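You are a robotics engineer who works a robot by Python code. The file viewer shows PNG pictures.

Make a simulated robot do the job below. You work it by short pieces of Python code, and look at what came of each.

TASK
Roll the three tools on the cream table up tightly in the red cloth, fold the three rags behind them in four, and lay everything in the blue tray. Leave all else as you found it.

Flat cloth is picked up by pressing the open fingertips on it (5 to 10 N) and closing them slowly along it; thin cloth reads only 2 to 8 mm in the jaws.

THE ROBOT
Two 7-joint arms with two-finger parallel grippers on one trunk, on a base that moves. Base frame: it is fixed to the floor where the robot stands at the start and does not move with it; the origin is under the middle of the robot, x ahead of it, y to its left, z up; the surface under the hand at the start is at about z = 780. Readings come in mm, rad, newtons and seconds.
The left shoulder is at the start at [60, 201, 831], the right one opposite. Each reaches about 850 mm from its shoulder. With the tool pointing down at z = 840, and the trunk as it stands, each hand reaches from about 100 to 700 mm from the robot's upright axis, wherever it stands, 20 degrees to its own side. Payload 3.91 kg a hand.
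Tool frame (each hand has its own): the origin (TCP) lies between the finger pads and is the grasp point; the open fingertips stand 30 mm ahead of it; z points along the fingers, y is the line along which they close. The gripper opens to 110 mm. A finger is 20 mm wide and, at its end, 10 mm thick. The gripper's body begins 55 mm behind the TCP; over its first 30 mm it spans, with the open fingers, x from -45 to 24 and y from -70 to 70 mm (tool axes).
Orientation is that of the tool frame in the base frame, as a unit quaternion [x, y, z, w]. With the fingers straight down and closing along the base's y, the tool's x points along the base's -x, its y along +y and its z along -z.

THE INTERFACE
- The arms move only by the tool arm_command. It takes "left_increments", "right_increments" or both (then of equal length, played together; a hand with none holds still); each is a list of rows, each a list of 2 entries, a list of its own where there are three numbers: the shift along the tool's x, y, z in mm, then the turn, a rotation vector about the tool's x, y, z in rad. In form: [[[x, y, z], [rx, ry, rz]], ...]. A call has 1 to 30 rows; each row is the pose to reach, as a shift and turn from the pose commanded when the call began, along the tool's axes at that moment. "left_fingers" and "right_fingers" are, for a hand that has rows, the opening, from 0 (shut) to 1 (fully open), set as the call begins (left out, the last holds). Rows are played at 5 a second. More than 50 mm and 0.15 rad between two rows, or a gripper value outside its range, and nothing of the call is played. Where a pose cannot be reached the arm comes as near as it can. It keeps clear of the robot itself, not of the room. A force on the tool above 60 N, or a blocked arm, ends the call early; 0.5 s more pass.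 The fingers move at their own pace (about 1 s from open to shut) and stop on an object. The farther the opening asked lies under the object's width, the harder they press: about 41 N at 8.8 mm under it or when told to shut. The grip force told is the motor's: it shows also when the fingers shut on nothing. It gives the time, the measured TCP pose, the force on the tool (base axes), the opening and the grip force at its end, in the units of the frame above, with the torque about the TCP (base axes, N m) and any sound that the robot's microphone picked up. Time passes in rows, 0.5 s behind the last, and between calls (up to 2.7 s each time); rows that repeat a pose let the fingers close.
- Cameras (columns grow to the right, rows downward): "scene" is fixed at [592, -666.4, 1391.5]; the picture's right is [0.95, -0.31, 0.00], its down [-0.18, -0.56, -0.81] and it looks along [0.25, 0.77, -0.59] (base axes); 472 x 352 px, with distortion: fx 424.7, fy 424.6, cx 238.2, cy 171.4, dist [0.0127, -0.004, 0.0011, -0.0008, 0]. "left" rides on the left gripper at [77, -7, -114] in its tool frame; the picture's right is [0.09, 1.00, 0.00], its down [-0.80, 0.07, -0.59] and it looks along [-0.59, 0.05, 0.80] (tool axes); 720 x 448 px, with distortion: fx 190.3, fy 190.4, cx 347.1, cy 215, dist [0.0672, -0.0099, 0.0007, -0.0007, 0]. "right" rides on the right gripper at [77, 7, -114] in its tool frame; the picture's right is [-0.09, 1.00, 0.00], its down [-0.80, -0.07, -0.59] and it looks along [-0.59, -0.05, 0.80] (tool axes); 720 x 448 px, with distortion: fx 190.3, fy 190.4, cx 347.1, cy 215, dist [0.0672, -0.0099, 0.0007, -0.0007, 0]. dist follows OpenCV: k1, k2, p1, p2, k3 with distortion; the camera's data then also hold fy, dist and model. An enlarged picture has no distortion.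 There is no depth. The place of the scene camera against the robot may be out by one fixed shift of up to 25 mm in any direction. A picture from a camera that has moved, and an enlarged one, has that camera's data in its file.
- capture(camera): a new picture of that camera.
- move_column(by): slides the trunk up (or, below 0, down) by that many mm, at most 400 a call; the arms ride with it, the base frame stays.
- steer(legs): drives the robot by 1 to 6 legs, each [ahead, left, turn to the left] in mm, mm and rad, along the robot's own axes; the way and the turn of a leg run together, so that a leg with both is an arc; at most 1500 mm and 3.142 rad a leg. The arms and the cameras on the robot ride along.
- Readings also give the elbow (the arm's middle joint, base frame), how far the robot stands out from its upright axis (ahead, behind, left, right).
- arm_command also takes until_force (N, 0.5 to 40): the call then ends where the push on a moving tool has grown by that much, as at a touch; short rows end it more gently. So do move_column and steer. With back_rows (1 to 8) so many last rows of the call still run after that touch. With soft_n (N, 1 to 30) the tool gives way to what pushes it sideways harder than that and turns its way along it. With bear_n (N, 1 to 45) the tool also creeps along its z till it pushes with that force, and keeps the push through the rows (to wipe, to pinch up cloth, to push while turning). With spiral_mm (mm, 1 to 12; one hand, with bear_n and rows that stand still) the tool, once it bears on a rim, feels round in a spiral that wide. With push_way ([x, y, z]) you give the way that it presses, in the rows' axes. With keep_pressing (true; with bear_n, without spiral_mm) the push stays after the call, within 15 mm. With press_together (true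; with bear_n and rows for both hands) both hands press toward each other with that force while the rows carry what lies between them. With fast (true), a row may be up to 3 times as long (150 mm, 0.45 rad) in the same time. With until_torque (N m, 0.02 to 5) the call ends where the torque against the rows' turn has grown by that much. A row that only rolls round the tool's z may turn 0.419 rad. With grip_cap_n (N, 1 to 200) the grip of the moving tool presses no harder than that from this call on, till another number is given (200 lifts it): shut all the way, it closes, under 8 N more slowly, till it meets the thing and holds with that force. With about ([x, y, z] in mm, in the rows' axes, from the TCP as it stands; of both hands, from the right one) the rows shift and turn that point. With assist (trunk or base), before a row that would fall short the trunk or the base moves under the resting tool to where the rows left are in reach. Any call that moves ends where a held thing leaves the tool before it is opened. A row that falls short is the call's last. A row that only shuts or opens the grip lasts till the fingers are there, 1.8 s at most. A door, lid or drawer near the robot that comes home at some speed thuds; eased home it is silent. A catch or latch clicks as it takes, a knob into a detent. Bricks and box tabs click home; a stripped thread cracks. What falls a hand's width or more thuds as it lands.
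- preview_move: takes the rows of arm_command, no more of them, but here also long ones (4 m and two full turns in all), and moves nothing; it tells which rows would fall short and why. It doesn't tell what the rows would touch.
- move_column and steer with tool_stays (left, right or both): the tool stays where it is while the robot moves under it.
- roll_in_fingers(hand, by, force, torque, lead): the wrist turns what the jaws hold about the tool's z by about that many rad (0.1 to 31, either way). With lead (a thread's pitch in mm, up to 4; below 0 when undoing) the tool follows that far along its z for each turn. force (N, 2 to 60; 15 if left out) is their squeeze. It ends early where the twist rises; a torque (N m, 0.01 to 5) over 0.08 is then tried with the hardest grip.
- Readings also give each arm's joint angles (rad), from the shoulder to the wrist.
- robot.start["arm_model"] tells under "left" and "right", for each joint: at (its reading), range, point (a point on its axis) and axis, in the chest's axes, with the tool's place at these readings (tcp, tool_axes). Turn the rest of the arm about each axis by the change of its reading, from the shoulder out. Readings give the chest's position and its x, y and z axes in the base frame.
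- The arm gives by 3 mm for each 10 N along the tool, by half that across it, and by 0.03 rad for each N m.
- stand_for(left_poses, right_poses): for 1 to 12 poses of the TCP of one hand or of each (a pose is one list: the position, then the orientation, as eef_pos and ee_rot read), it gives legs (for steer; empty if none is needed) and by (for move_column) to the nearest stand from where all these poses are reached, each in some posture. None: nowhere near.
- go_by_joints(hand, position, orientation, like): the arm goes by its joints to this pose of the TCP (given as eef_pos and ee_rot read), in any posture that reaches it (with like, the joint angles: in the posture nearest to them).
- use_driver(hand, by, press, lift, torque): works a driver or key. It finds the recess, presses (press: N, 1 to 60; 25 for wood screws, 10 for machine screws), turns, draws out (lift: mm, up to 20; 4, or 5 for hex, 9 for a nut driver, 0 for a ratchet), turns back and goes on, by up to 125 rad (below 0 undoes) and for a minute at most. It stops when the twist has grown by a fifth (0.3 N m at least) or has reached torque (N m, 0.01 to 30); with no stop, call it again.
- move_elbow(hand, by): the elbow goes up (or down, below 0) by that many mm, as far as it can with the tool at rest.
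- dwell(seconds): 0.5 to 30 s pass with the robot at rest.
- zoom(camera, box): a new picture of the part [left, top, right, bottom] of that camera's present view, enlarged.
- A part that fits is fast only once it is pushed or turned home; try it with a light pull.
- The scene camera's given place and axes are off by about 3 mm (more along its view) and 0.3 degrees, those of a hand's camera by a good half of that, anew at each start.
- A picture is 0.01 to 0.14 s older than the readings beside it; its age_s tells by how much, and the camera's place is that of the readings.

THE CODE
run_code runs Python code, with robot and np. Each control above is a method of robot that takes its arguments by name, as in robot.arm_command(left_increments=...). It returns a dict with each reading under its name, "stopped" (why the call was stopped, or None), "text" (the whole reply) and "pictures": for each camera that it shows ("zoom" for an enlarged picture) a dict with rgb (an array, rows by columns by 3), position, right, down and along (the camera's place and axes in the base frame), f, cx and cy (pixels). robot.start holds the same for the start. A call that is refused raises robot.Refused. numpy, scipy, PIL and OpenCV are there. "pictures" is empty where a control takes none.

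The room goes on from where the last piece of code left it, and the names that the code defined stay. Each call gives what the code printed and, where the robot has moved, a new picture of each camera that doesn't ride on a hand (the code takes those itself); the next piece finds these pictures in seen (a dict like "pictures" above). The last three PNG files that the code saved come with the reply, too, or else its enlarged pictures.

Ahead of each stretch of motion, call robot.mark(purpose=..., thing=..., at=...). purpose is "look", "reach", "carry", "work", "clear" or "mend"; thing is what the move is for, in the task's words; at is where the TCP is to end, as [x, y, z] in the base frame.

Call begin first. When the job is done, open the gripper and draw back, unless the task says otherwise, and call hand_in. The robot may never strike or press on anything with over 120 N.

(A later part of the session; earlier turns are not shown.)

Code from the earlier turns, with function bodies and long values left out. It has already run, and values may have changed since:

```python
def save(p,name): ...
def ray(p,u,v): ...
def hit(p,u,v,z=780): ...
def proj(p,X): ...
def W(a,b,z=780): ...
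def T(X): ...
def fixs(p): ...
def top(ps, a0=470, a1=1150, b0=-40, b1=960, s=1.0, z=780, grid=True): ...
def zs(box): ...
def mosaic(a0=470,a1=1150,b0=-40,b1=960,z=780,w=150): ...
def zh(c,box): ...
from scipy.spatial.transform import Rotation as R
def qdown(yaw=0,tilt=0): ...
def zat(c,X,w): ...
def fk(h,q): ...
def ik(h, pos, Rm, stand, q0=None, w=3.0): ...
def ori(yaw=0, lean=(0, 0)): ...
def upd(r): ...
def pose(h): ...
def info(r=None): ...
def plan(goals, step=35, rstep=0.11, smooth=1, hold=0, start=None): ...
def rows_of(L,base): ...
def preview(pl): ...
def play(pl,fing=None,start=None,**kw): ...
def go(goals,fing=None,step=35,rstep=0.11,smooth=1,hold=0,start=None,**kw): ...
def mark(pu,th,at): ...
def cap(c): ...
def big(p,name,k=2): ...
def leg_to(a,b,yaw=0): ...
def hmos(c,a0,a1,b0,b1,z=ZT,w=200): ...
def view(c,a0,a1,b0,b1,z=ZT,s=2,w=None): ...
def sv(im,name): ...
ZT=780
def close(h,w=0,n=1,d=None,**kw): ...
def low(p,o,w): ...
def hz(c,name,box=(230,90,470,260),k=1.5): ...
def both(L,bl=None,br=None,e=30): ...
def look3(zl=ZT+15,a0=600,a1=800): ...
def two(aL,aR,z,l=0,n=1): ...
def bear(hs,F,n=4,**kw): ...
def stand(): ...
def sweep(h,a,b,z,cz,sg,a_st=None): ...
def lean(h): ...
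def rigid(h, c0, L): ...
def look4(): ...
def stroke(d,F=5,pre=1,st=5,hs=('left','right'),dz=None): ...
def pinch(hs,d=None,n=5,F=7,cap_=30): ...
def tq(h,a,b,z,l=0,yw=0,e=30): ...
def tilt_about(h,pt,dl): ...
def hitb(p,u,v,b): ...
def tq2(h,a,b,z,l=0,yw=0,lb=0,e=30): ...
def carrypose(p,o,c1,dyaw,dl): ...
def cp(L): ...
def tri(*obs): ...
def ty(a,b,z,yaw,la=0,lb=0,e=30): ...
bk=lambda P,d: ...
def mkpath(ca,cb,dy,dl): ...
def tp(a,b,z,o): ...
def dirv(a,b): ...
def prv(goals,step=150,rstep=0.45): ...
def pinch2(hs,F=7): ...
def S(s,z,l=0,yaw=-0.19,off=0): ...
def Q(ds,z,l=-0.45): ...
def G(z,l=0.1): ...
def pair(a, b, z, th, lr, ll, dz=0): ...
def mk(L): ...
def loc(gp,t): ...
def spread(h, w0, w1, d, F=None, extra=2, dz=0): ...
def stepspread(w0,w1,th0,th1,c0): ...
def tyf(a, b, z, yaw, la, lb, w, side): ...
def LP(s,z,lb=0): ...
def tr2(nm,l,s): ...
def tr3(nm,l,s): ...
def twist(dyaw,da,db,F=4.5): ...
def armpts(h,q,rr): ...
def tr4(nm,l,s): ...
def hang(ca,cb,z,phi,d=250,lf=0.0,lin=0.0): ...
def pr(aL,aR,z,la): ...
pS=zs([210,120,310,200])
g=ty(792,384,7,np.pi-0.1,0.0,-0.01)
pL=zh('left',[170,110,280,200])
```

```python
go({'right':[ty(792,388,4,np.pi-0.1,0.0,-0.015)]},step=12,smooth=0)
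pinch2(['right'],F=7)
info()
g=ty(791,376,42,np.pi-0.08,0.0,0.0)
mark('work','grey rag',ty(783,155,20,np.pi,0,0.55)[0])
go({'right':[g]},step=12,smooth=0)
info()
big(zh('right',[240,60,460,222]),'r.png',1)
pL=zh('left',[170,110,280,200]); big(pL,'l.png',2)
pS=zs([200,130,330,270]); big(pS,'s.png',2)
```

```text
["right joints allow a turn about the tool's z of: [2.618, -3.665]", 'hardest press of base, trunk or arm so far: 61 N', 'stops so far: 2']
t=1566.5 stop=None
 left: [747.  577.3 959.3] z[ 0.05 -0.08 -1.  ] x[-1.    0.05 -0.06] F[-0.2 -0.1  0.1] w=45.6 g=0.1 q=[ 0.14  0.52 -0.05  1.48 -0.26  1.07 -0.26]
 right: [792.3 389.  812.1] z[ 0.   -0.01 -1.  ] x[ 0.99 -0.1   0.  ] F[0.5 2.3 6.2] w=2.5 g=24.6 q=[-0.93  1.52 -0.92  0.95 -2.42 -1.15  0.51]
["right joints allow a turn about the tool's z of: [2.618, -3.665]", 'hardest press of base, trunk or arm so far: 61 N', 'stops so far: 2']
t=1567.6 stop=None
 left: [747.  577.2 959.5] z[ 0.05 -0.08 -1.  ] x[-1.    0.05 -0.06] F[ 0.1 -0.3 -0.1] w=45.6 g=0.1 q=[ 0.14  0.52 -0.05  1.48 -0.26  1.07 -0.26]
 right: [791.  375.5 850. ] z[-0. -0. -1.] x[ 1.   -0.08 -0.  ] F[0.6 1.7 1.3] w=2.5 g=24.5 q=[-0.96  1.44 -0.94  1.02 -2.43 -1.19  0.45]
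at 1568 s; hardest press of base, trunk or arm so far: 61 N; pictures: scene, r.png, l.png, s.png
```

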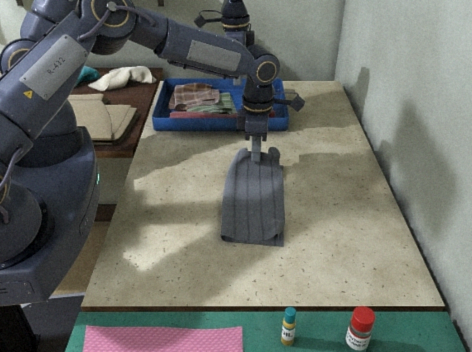

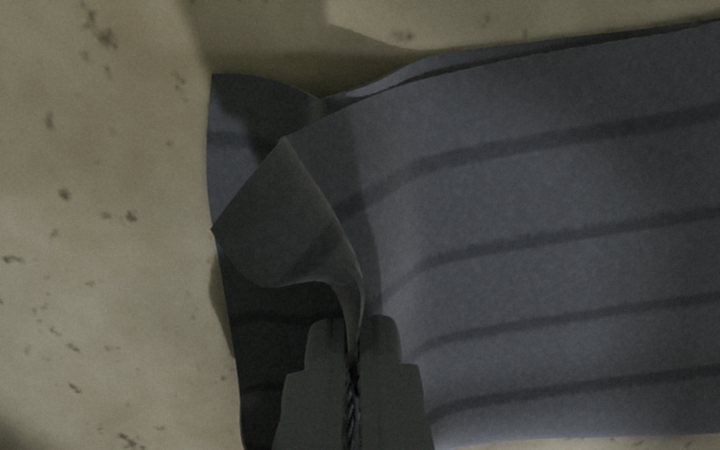

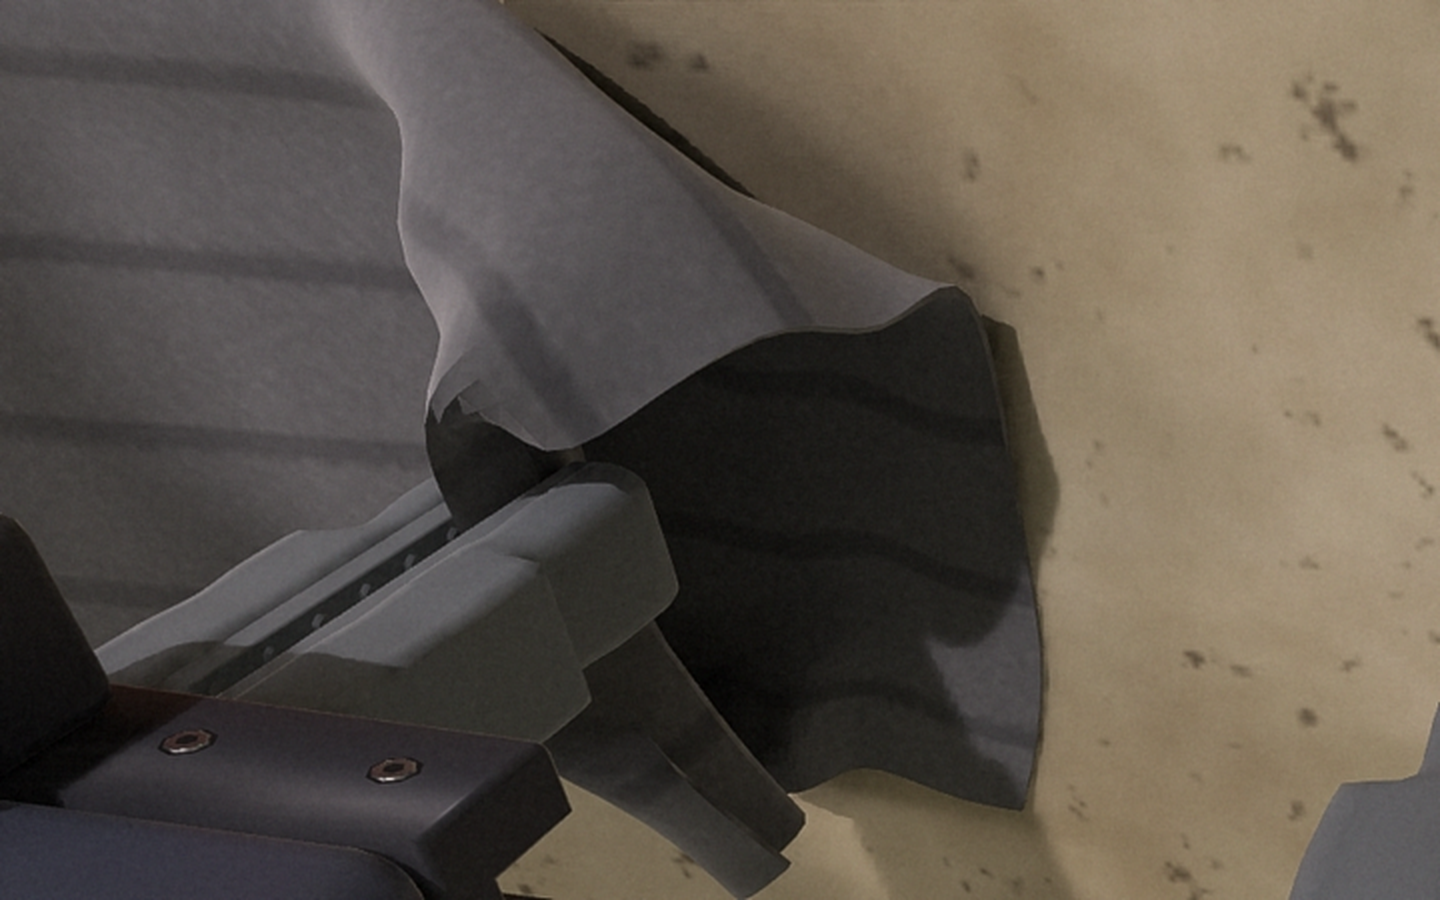

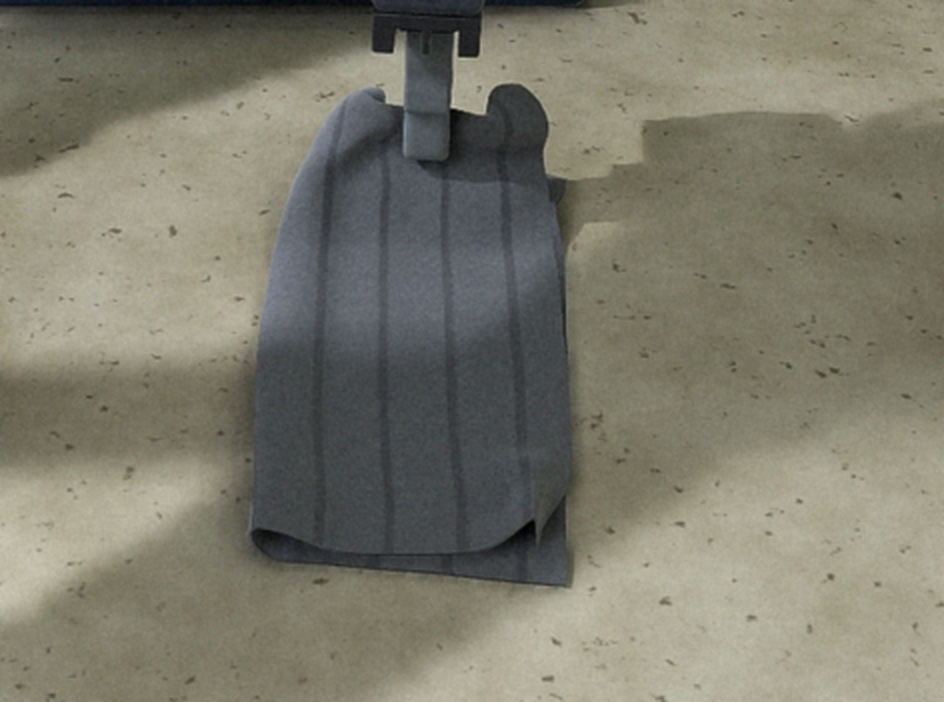

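```python
g=ty(792,396,8,np.pi-0.1,0.0,-0.035)
mark('mend','grey rag',g[0])
go({'right':[g]},step=12,smooth=0)
r0=close('right',40,n=4)
F0=np.array(r0['right_wrist_force']); T0=np.array(r0['right_torque']); print(F0,T0)
def cop(r,h='right'):
    F=np.array(r[h+'_wrist_force'])-F0; M=np.array(r[h+'_torque'])-T0
    ea=W(1,0,0)-W(0,0,0); eb=W(0,1,0)-W(0,0,0)
    # torque about a = y*Fz - z*Fb, z=-0.03
    y=(M@ea-0.03*(F@eb))/F[2]*1000
    return round(float(F[2]),1),round(float(F@eb),1),round(float(y),1)
sv(view('left',690,880,340,450,z=ZT+2,s=5),'l2.png')
big(zh('right',[260,110,440,222]),'r0.png',1)
info()
```

```text
["right joints allow a turn about the tool's z of: [2.618, -3.665]", 'hardest press of base, trunk or arm so far: 61 N', 'stops so far: 2']
[0.9 1.  1.6] [-0.13  0.12  0.01]
t=1570.4 stop=None
 left: [747.1 577.2 959.3] z[ 0.05 -0.08 -1.  ] x[-1.    0.05 -0.06] F[-0.2  0.   0. ] w=45.6 g=0.1 q=[ 0.14  0.52 -0.05  1.48 -0.26  1.07 -0.26]
 right: [791.9 397.7 817.7] z[-0.   -0.04 -1.  ] x[ 0.99 -0.1   0.  ] F[0.6 1.2 1.6] w=40.5 g=0.0 q=[-0.93  1.55 -0.94  0.88 -2.43 -1.21  0.55]
at 1570 s; hardest press of base, trunk or arm so far: 61 N; pictures: scene, l2.png, r0.png
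```

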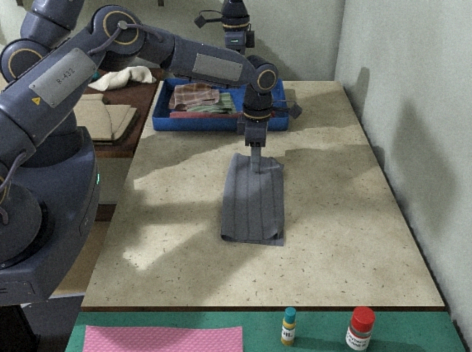

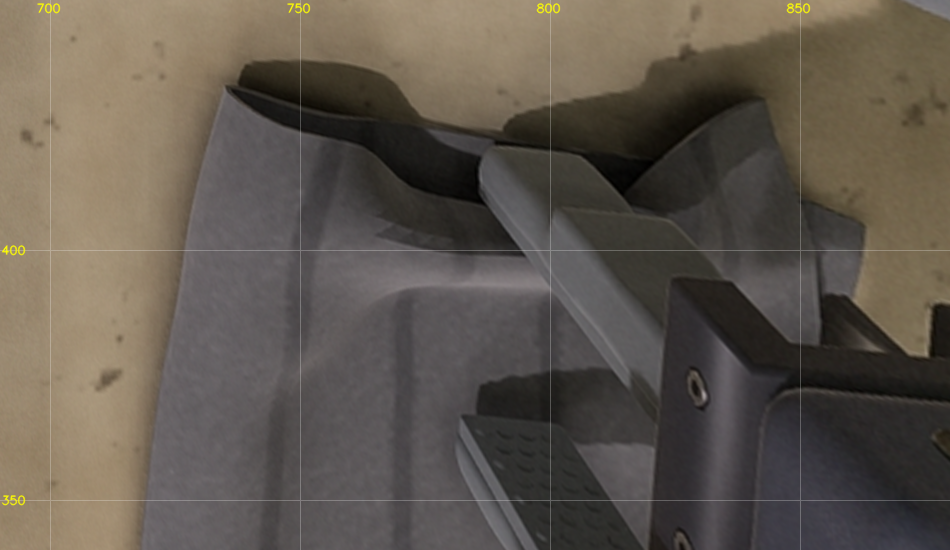

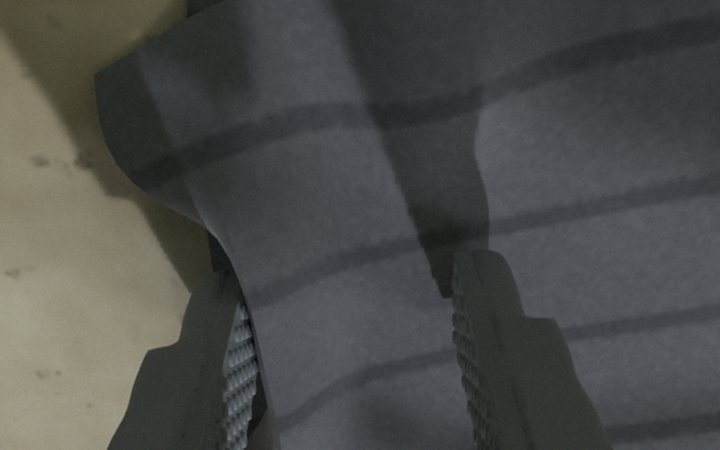

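```python
go({'right':[ty(792,393,3.5,np.pi-0.12,0.0,-0.035)]},step=12,smooth=0)
r=bear(['right'],8,n=5); print(cop(r), pose('right')[1].apply([0,0,1]), T(pose('right')[0]))
```

```text
["right joints allow a turn about the tool's z of: [2.618, -3.665]", 'hardest press of base, trunk or arm so far: 61 N', 'stops so far: 2']
(6.0, -0.9, 25.0) [-0.01117709 -0.03234201 -0.99941436] [792.63645487 393.92807772 812.7       ]
at 1572 s; hardest press of base, trunk or arm so far: 61 N; pictures: scene
```

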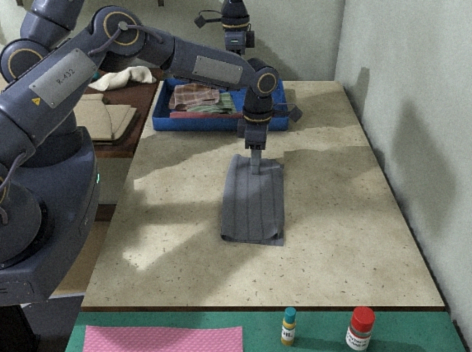

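```python
def tiltpress(h,dlb,w=None,n=4,F=8):
    p0,o0=pose(h); tip=p0+30*o0.apply([0,0,1])
    ax=o0.apply([1,0,0]); ea=W(1,0,0)-W(0,0,0); ax=ax*np.sign(ax@ea)
    o1=R.from_rotvec(ax*dlb)*o0; p1=tip-30*o1.apply([0,0,1])
    kw={}
    if w is not None: kw={h+'_fingers':w/110,'grip_cap_n':30}
    rr=upd(robot.arm_command(**{h+'_increments':rows_of([(p1,o1)]*n,(p0,o0))},bear_n=F,**kw))
    z=pose(h)[1].apply([0,0,1]); eb=W(0,1,0)-W(0,0,0)
    print(cop(rr,h),'lb',round(z@eb,3),'z',round(pose(h)[0][2]-810,1),'w',rr[h+'_grip_width'],rr['stopped'])
    return rr
r=tiltpress('right',0.015)
```

```text
(5.7, 0.3, 14.3) lb -0.018 z 2.2 w 40.5 None
at 1573 s; hardest press of base, trunk or arm so far: 61 N; pictures: scene
```

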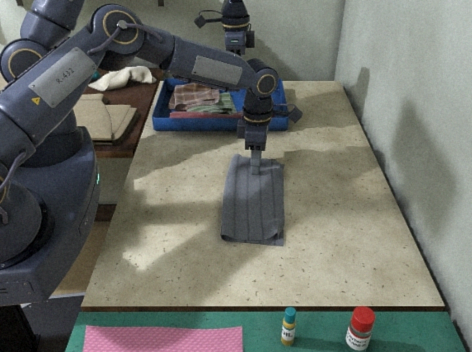

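```python
mark('reach','grey rag',pose('right')[0])
r=tiltpress('right',0.0,w=28,n=4)
big(zh('left',[170,110,280,200]),'l.png',2)
big(zh('right',[260,110,440,222]),'r0.png',1)
```

```text
(6.1, 0.8, 11.7) lb -0.018 z 2.1 w 27.5 None
at 1575 s; hardest press of base, trunk or arm so far: 61 N; pictures: scene, l.png, r0.png
```

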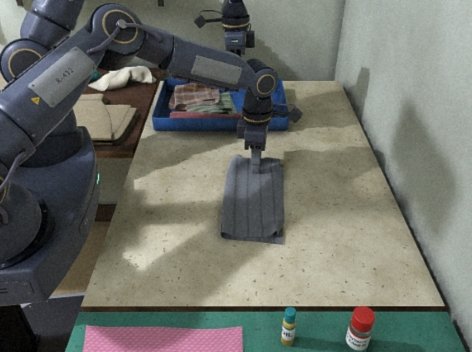

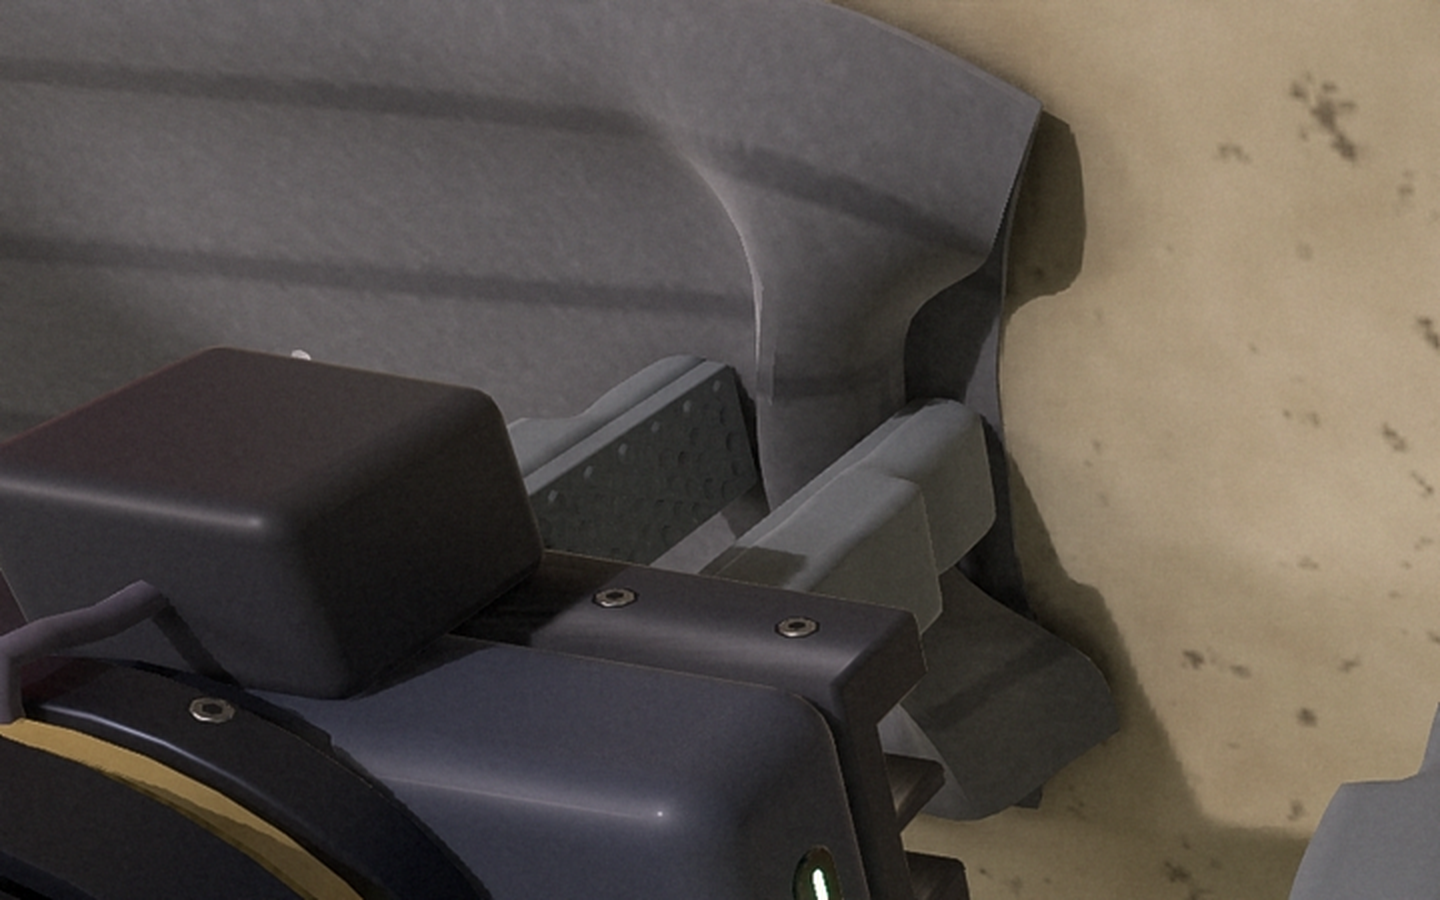

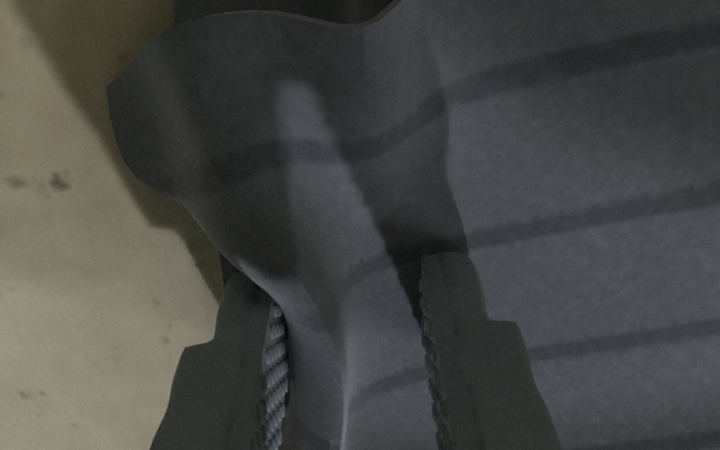

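```python
r=tiltpress('right',0.0,w=14,n=3)
r=tiltpress('right',0.0,w=0,n=5)
g=ty(792,382,40,np.pi-0.1,0.0,0.0)
mark('work','grey rag',ty(783,165,20,np.pi,0,0.55)[0])
go({'right':[g]},step=12,smooth=0)
info()
big(zh('right',[240,60,460,222]),'r.png',1)
pL=zh('left',[170,110,280,200]); big(pL,'l.png',2)
pS=zs([200,130,330,270]); big(pS,'s.png',2)
```

```text
(5.9, 0.5, -0.0) lb -0.022 z 2.1 w 14.1 None
(8.0, 0.6, -5.9) lb -0.016 z 2.0 w 3.6 None
["right joints allow a turn about the tool's z of: [2.618, -3.665]", 'hardest press of base, trunk or arm so far: 61 N', 'stops so far: 2']
t=1580.1 stop=None
 left: [747.1 577.3 959.4] z[ 0.05 -0.08 -1.  ] x[-1.    0.05 -0.06] F[-0.1 -0.   0.3] w=45.6 g=0.1 q=[ 0.14  0.52 -0.05  1.48 -0.26  1.07 -0.26]
 right: [791.2 381.9 846.9] z[-0.   -0.01 -1.  ] x[ 1.  -0.1 -0. ] F[0.6 1.7 1.4] w=3.6 g=21.8 q=[-0.96  1.46 -0.95  0.99 -2.42 -1.2   0.48]
at 1580 s; hardest press of base, trunk or arm so far: 61 N; pictures: scene, r.png, l.png, s.png
```

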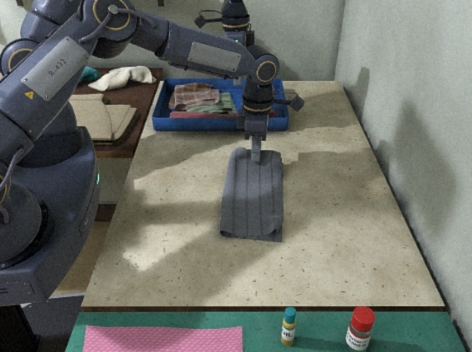

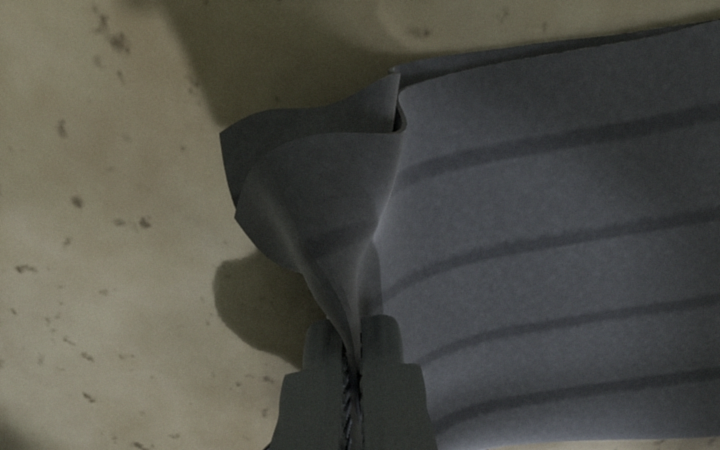

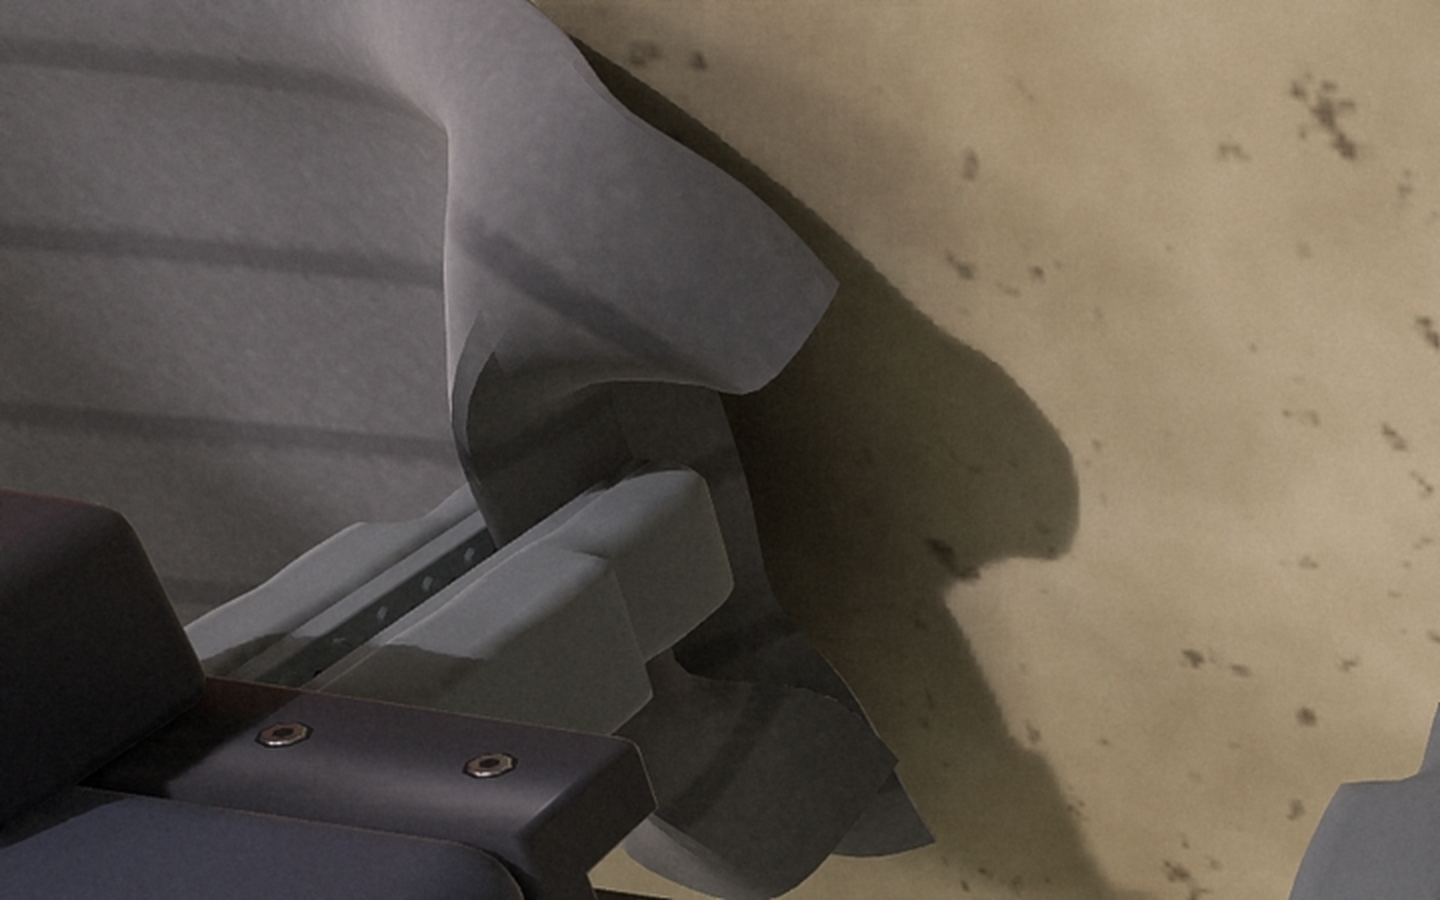

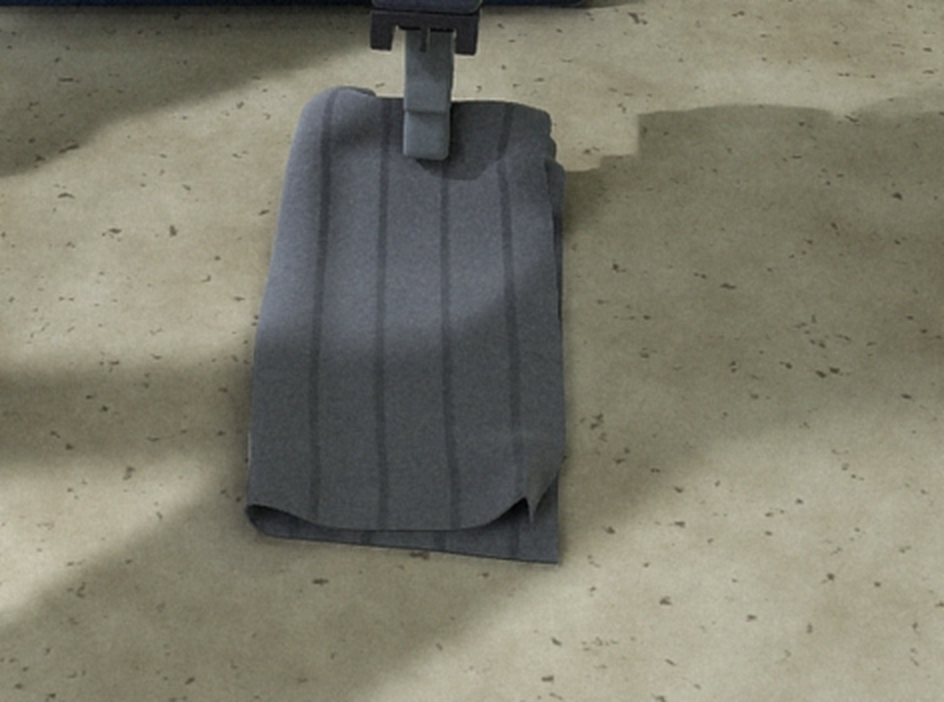

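```python
sv(view('scene',670,880,110,300,z=ZT+2,s=3),'top.png')
yw=np.pi-0.1
gl=[ty(791,360,72,yw,0,0.1),ty(789,315,96,yw,0.02,0.25),ty(786,262,92,yw,0.04,0.4),ty(783,218,62,yw,0.05,0.52),ty(781,198,32,yw,0.06,0.58)]
pl=plan({'right':gl},step=18,rstep=0.07,smooth=1)
r=preview(pl)
if 'every row' in r['text']:
    mark('work','grey rag',gl[-1][0])
    play(pl)
info()
big(zh('right',[220,40,480,222]),'r.png',2)
pL=zh('left',[60,80,240,200]); big(pL,'l.png',2)
pS=zs([200,170,330,270]); big(pS,'s.png',2)
```

```text
preview: every row is in reach
["right joints allow a turn about the tool's z of: [3.665, -2.793]", 'hardest press of base, trunk or arm so far: 61 N', 'stops so far: 2']
t=1584.5 stop=None
 left: [747.2 576.7 959.5] z[ 0.05 -0.08 -1.  ] x[-1.    0.05 -0.06] F[-0.3  0.   0.6] w=45.6 g=0.1 q=[ 0.14  0.52 -0.05  1.48 -0.26  1.07 -0.26]
 right: [779.7 180.5 835.9] z[ 0.06  0.55 -0.83] x[ 1.  -0.1  0. ] F[1.3 2.8 2.2] w=3.6 g=22.0 q=[-0.46  0.94 -0.64  1.76 -1.97 -0.79 -0.69]
at 1585 s; hardest press of base, trunk or arm so far: 61 N; pictures: scene, r.png, l.png, s.png
```

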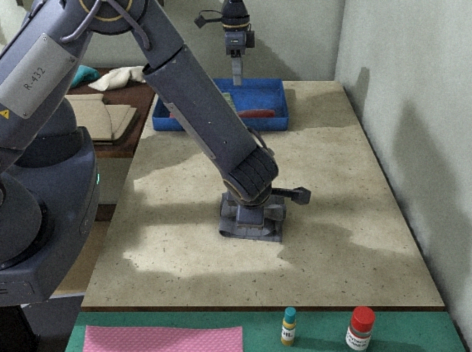

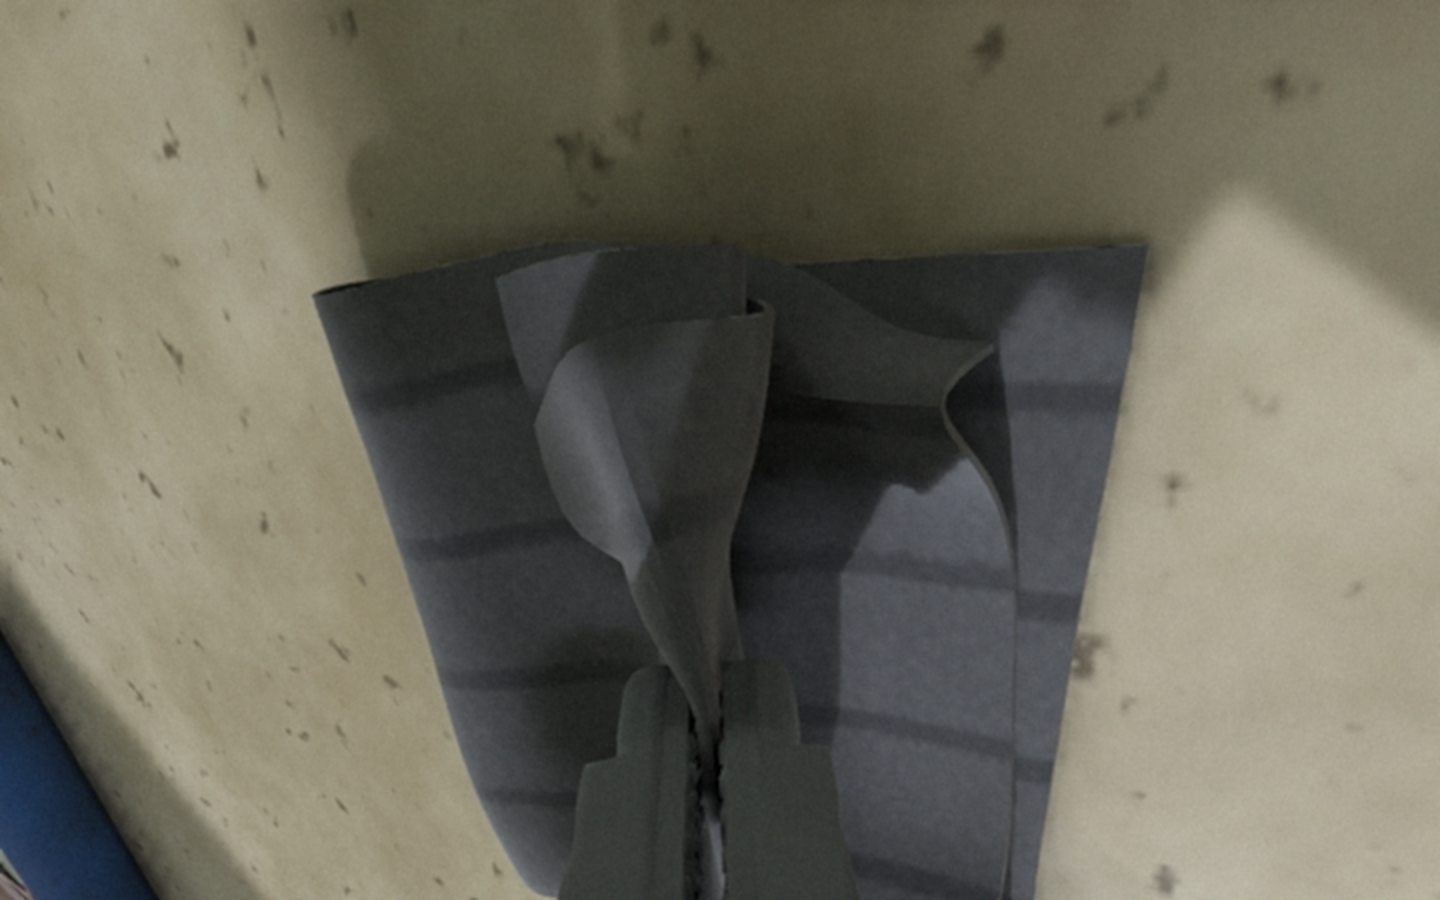

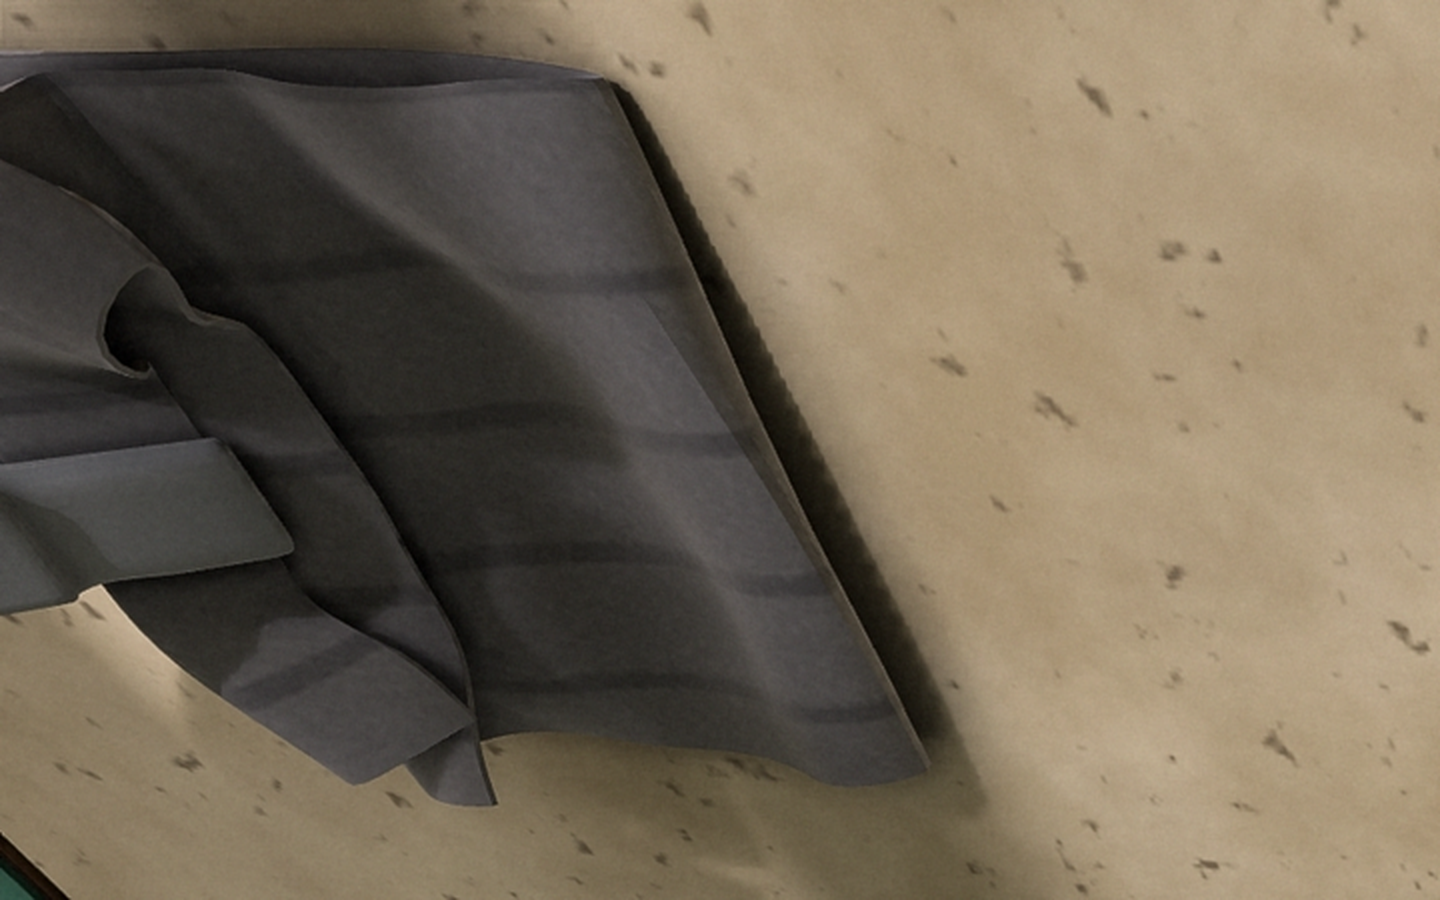

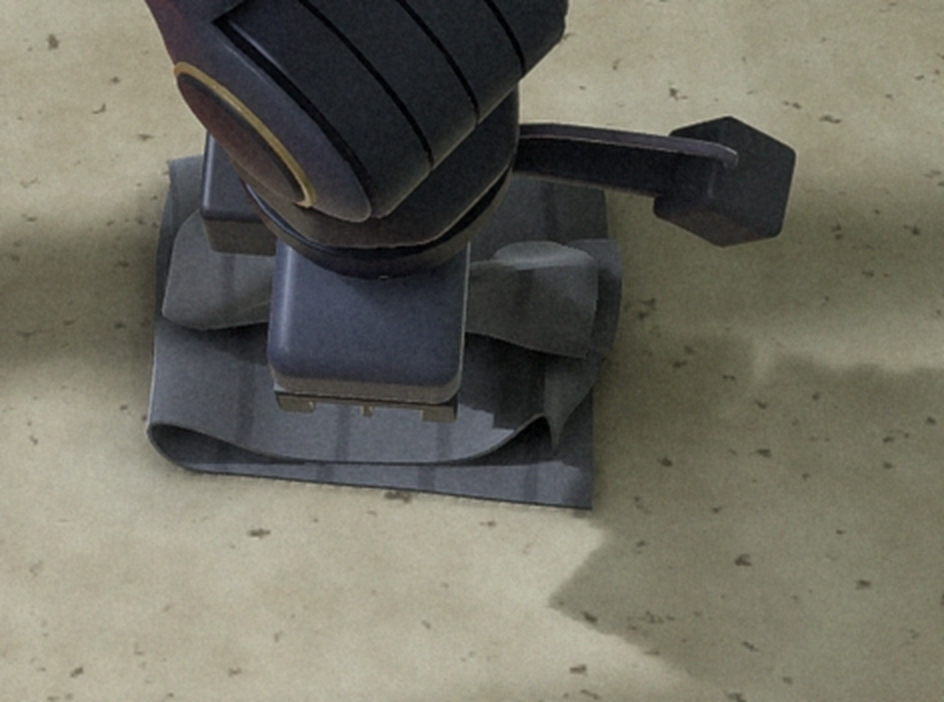

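```python
pr_=zh('right',[220,40,480,222])
print('F2 right',T(hit(pr_,315/2,295/2,ZT+6)),'far corner',T(hit(pr_,1147/2,245/2,ZT+1)))
print('F2 L',T(hit(pL,606/2,80/2,ZT+8)),T(hit(pL,930/2,768/2,ZT+8)))
```

```text
F2 right [850.90177826 294.50791904 786.        ] far corner [838.61866424 139.68700001 781.        ]
F2 L [711.76666215 288.60879251 788.        ] [851.44483717 277.02920772 788.        ]
at 1585 s; hardest press of base, trunk or arm so far: 61 N; pictures: 4209_zoom.png
```

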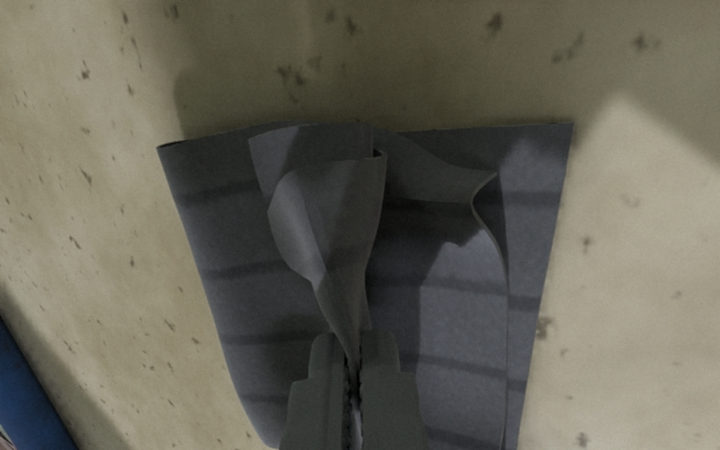

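```python
g=ty(780,188,17,yw,0.06,0.6)
go({'right':[g]},step=8,smooth=0)
gl=[ty(780,186,17,yw,0.06,0.6)+(3,),ty(777,150,16,yw,0.06,0.55),ty(776,135,40,yw,0.05,0.4),ty(778,140,70,yw,0.04,0.2)]
mark('clear','grey rag',gl[-1][0])
go({'right':gl},fing={'right':20},step=12,rstep=0.08,smooth=0)
info()
pR=zh('right',[220,40,480,222]); big(pR,'r.png',2)
pL=zh('left',[40,80,240,210]); big(pL,'l.png',2)
pS=zs([200,170,330,270]); big(pS,'s.png',2)
```

```text
["right joints allow a turn about the tool's z of: [3.84, -2.793]", 'hardest press of base, trunk or arm so far: 61 N', 'stops so far: 2']
["right joints allow a turn about the tool's z of: [3.491, -2.967]", 'hardest press of base, trunk or arm so far: 61 N', 'stops so far: 2']
t=1588.4 stop=None
 left: [747.2 577.3 959.5] z[ 0.05 -0.08 -1.  ] x[-1.    0.05 -0.06] F[-0.   0.1  0.3] w=45.6 g=0.0 q=[ 0.14  0.52 -0.05  1.47 -0.26  1.07 -0.26]
 right: [776.8 134.6 879.8] z[ 0.04  0.2  -0.98] x[ 0.99 -0.1   0.02] F[1.  2.  1.7] w=19.5 g=0.0 q=[-0.77  0.95 -0.98  1.73 -2.34 -0.87 -0.3 ]
at 1588 s; hardest press of base, trunk or arm so far: 61 N; pictures: scene, r.png, l.png, s.png
```

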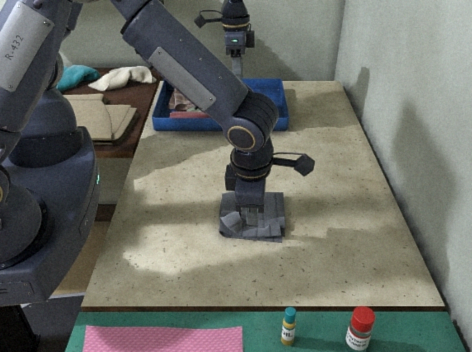

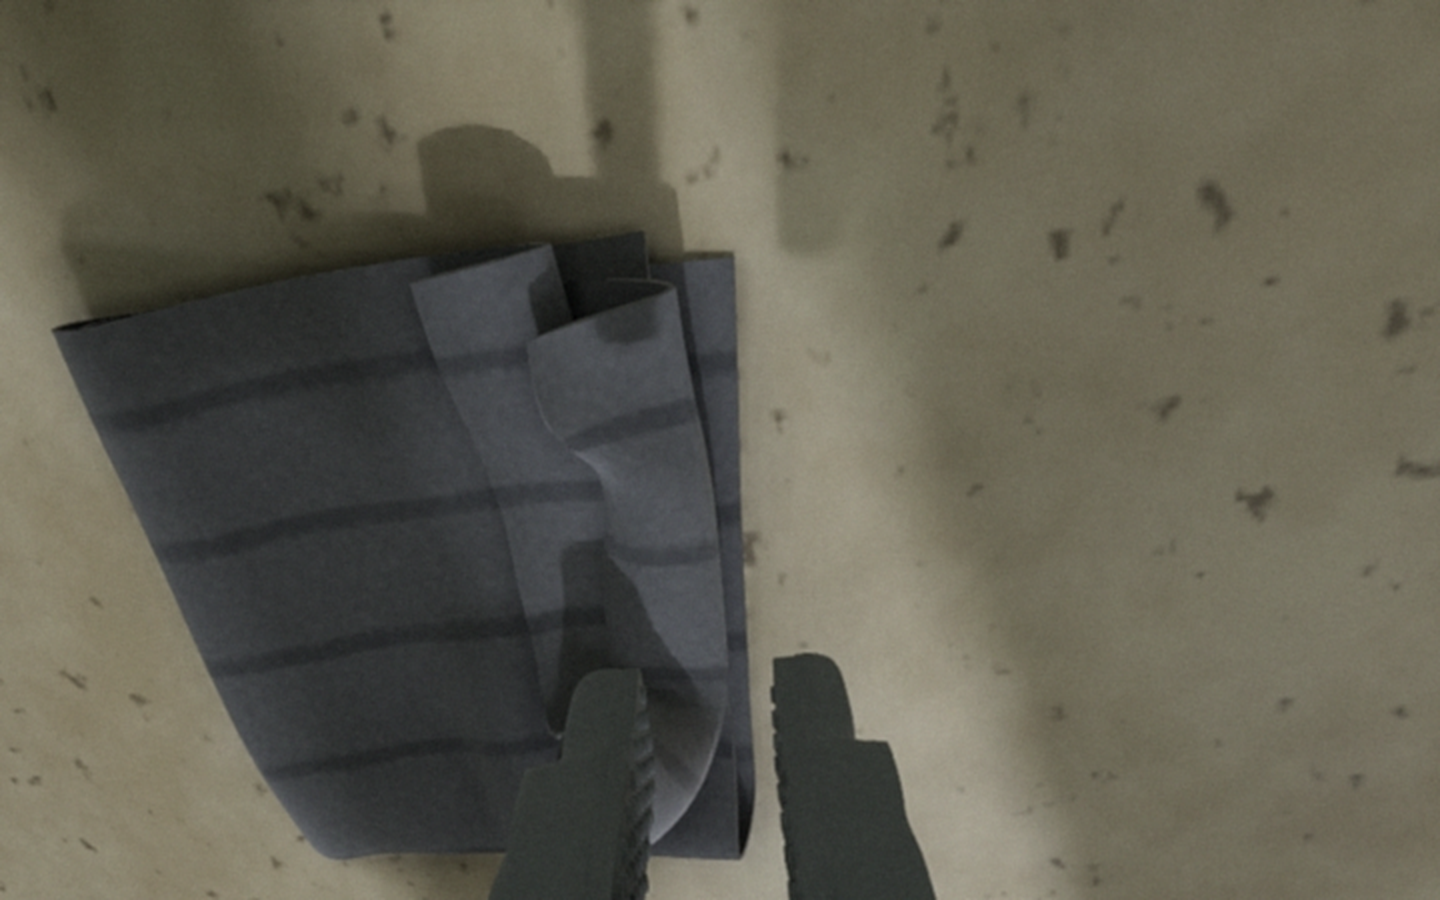

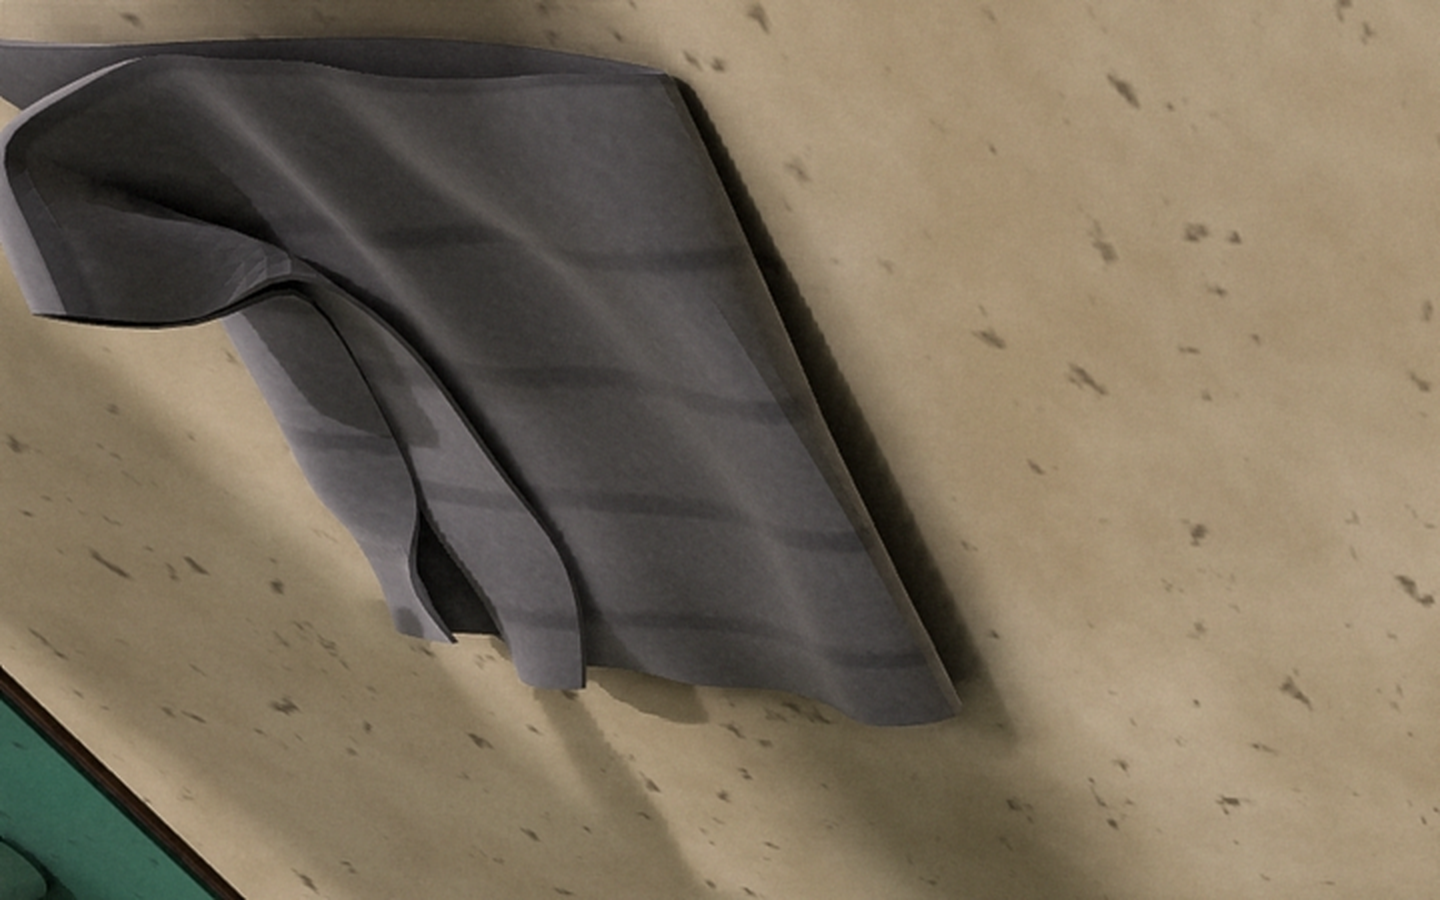

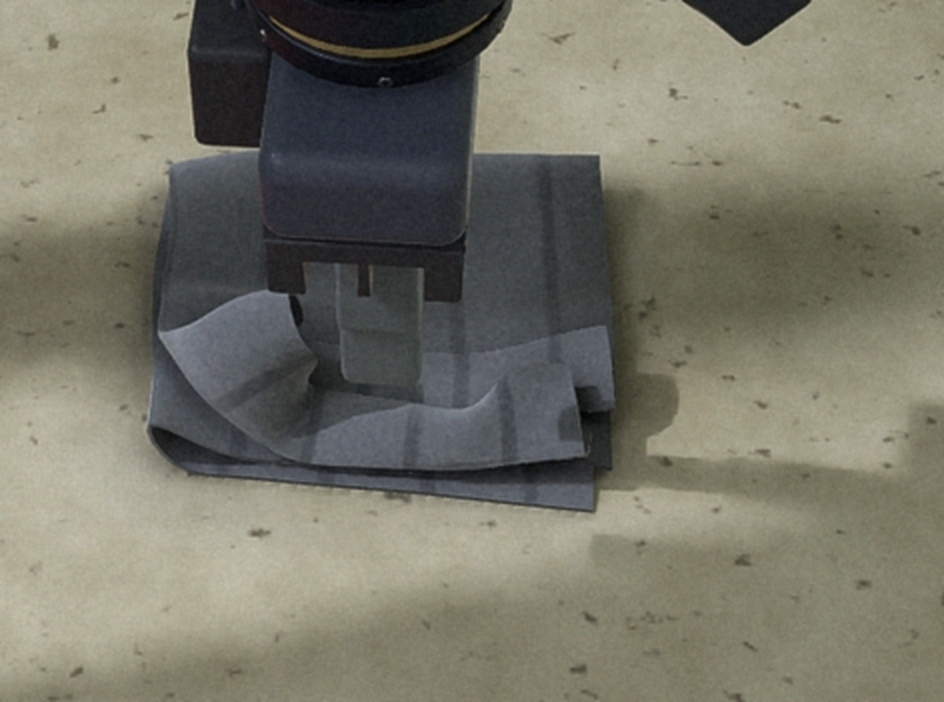

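```python
def t3(nm,l=None,rr=None,s=None):
    a=[]
    if l: a.append((pL,l[0]/2,l[1]/2))
    if rr: a.append((pR,rr[0]/2,rr[1]/2))
    if s: a.append((pS,s[0]/2,s[1]/2))
    print(nm,tri(*a))
t3('outer corner',(585,687),(412,283),(606,326))
t3('outer crease',None,(551,243),(611,408))
t3('inner corner',(457,641),(531,342),(571,371))
t3('inner crease',None,(674,287),(589,456))
t3('L2 corner',None,(643,232),(611,468))
t3('bottom corner',None,(734,253),(594,511))
t3('F2 free',(960,708),(53,330),(599,155))
t3('F2 spine',(668,74),None,(170,168))
t3('standing corner',(35,315),None,(258,290))
t3('spine crease',(5,150),None,(160,332))
t3('hem dip',(295,280),None,(312,372))
```

```text
outer corner (array([844.4, 192.8,  22.3]), array([1.4, 1.7, 0.4]))
outer crease (array([845.8, 170. ,  10.9]), array([1.6, 1.6]))
inner corner (array([832.1, 171.7,  24.7]), array([1.4, 1.6, 0.3]))
inner crease (array([836.4, 147.5,  14.1]), array([0.6, 0.6]))
L2 corner (array([844.6, 154.8,   2. ]), array([1.3, 1.3]))
bottom corner (array([838.4, 138.4,   1.3]), array([1.2, 1.2]))
F2 free (array([849.3, 280.7,  14.2]), array([2.5, 1.6, 1.4]))
F2 spine (array([712.7, 286. ,   6.1]), array([0.6, 0.6]))
standing corner (array([745.9, 177.7,  50.7]), array([3.5, 3.5]))
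spine crease (array([719.6, 176.3,  35.9]), array([5.1, 5.1]))
hem dip (array([755.3, 182.7,  13. ]), array([2.8, 2.8]))
at 1588 s; hardest press of base, trunk or arm so far: 61 N; pictures: none, as the robot has not moved
```

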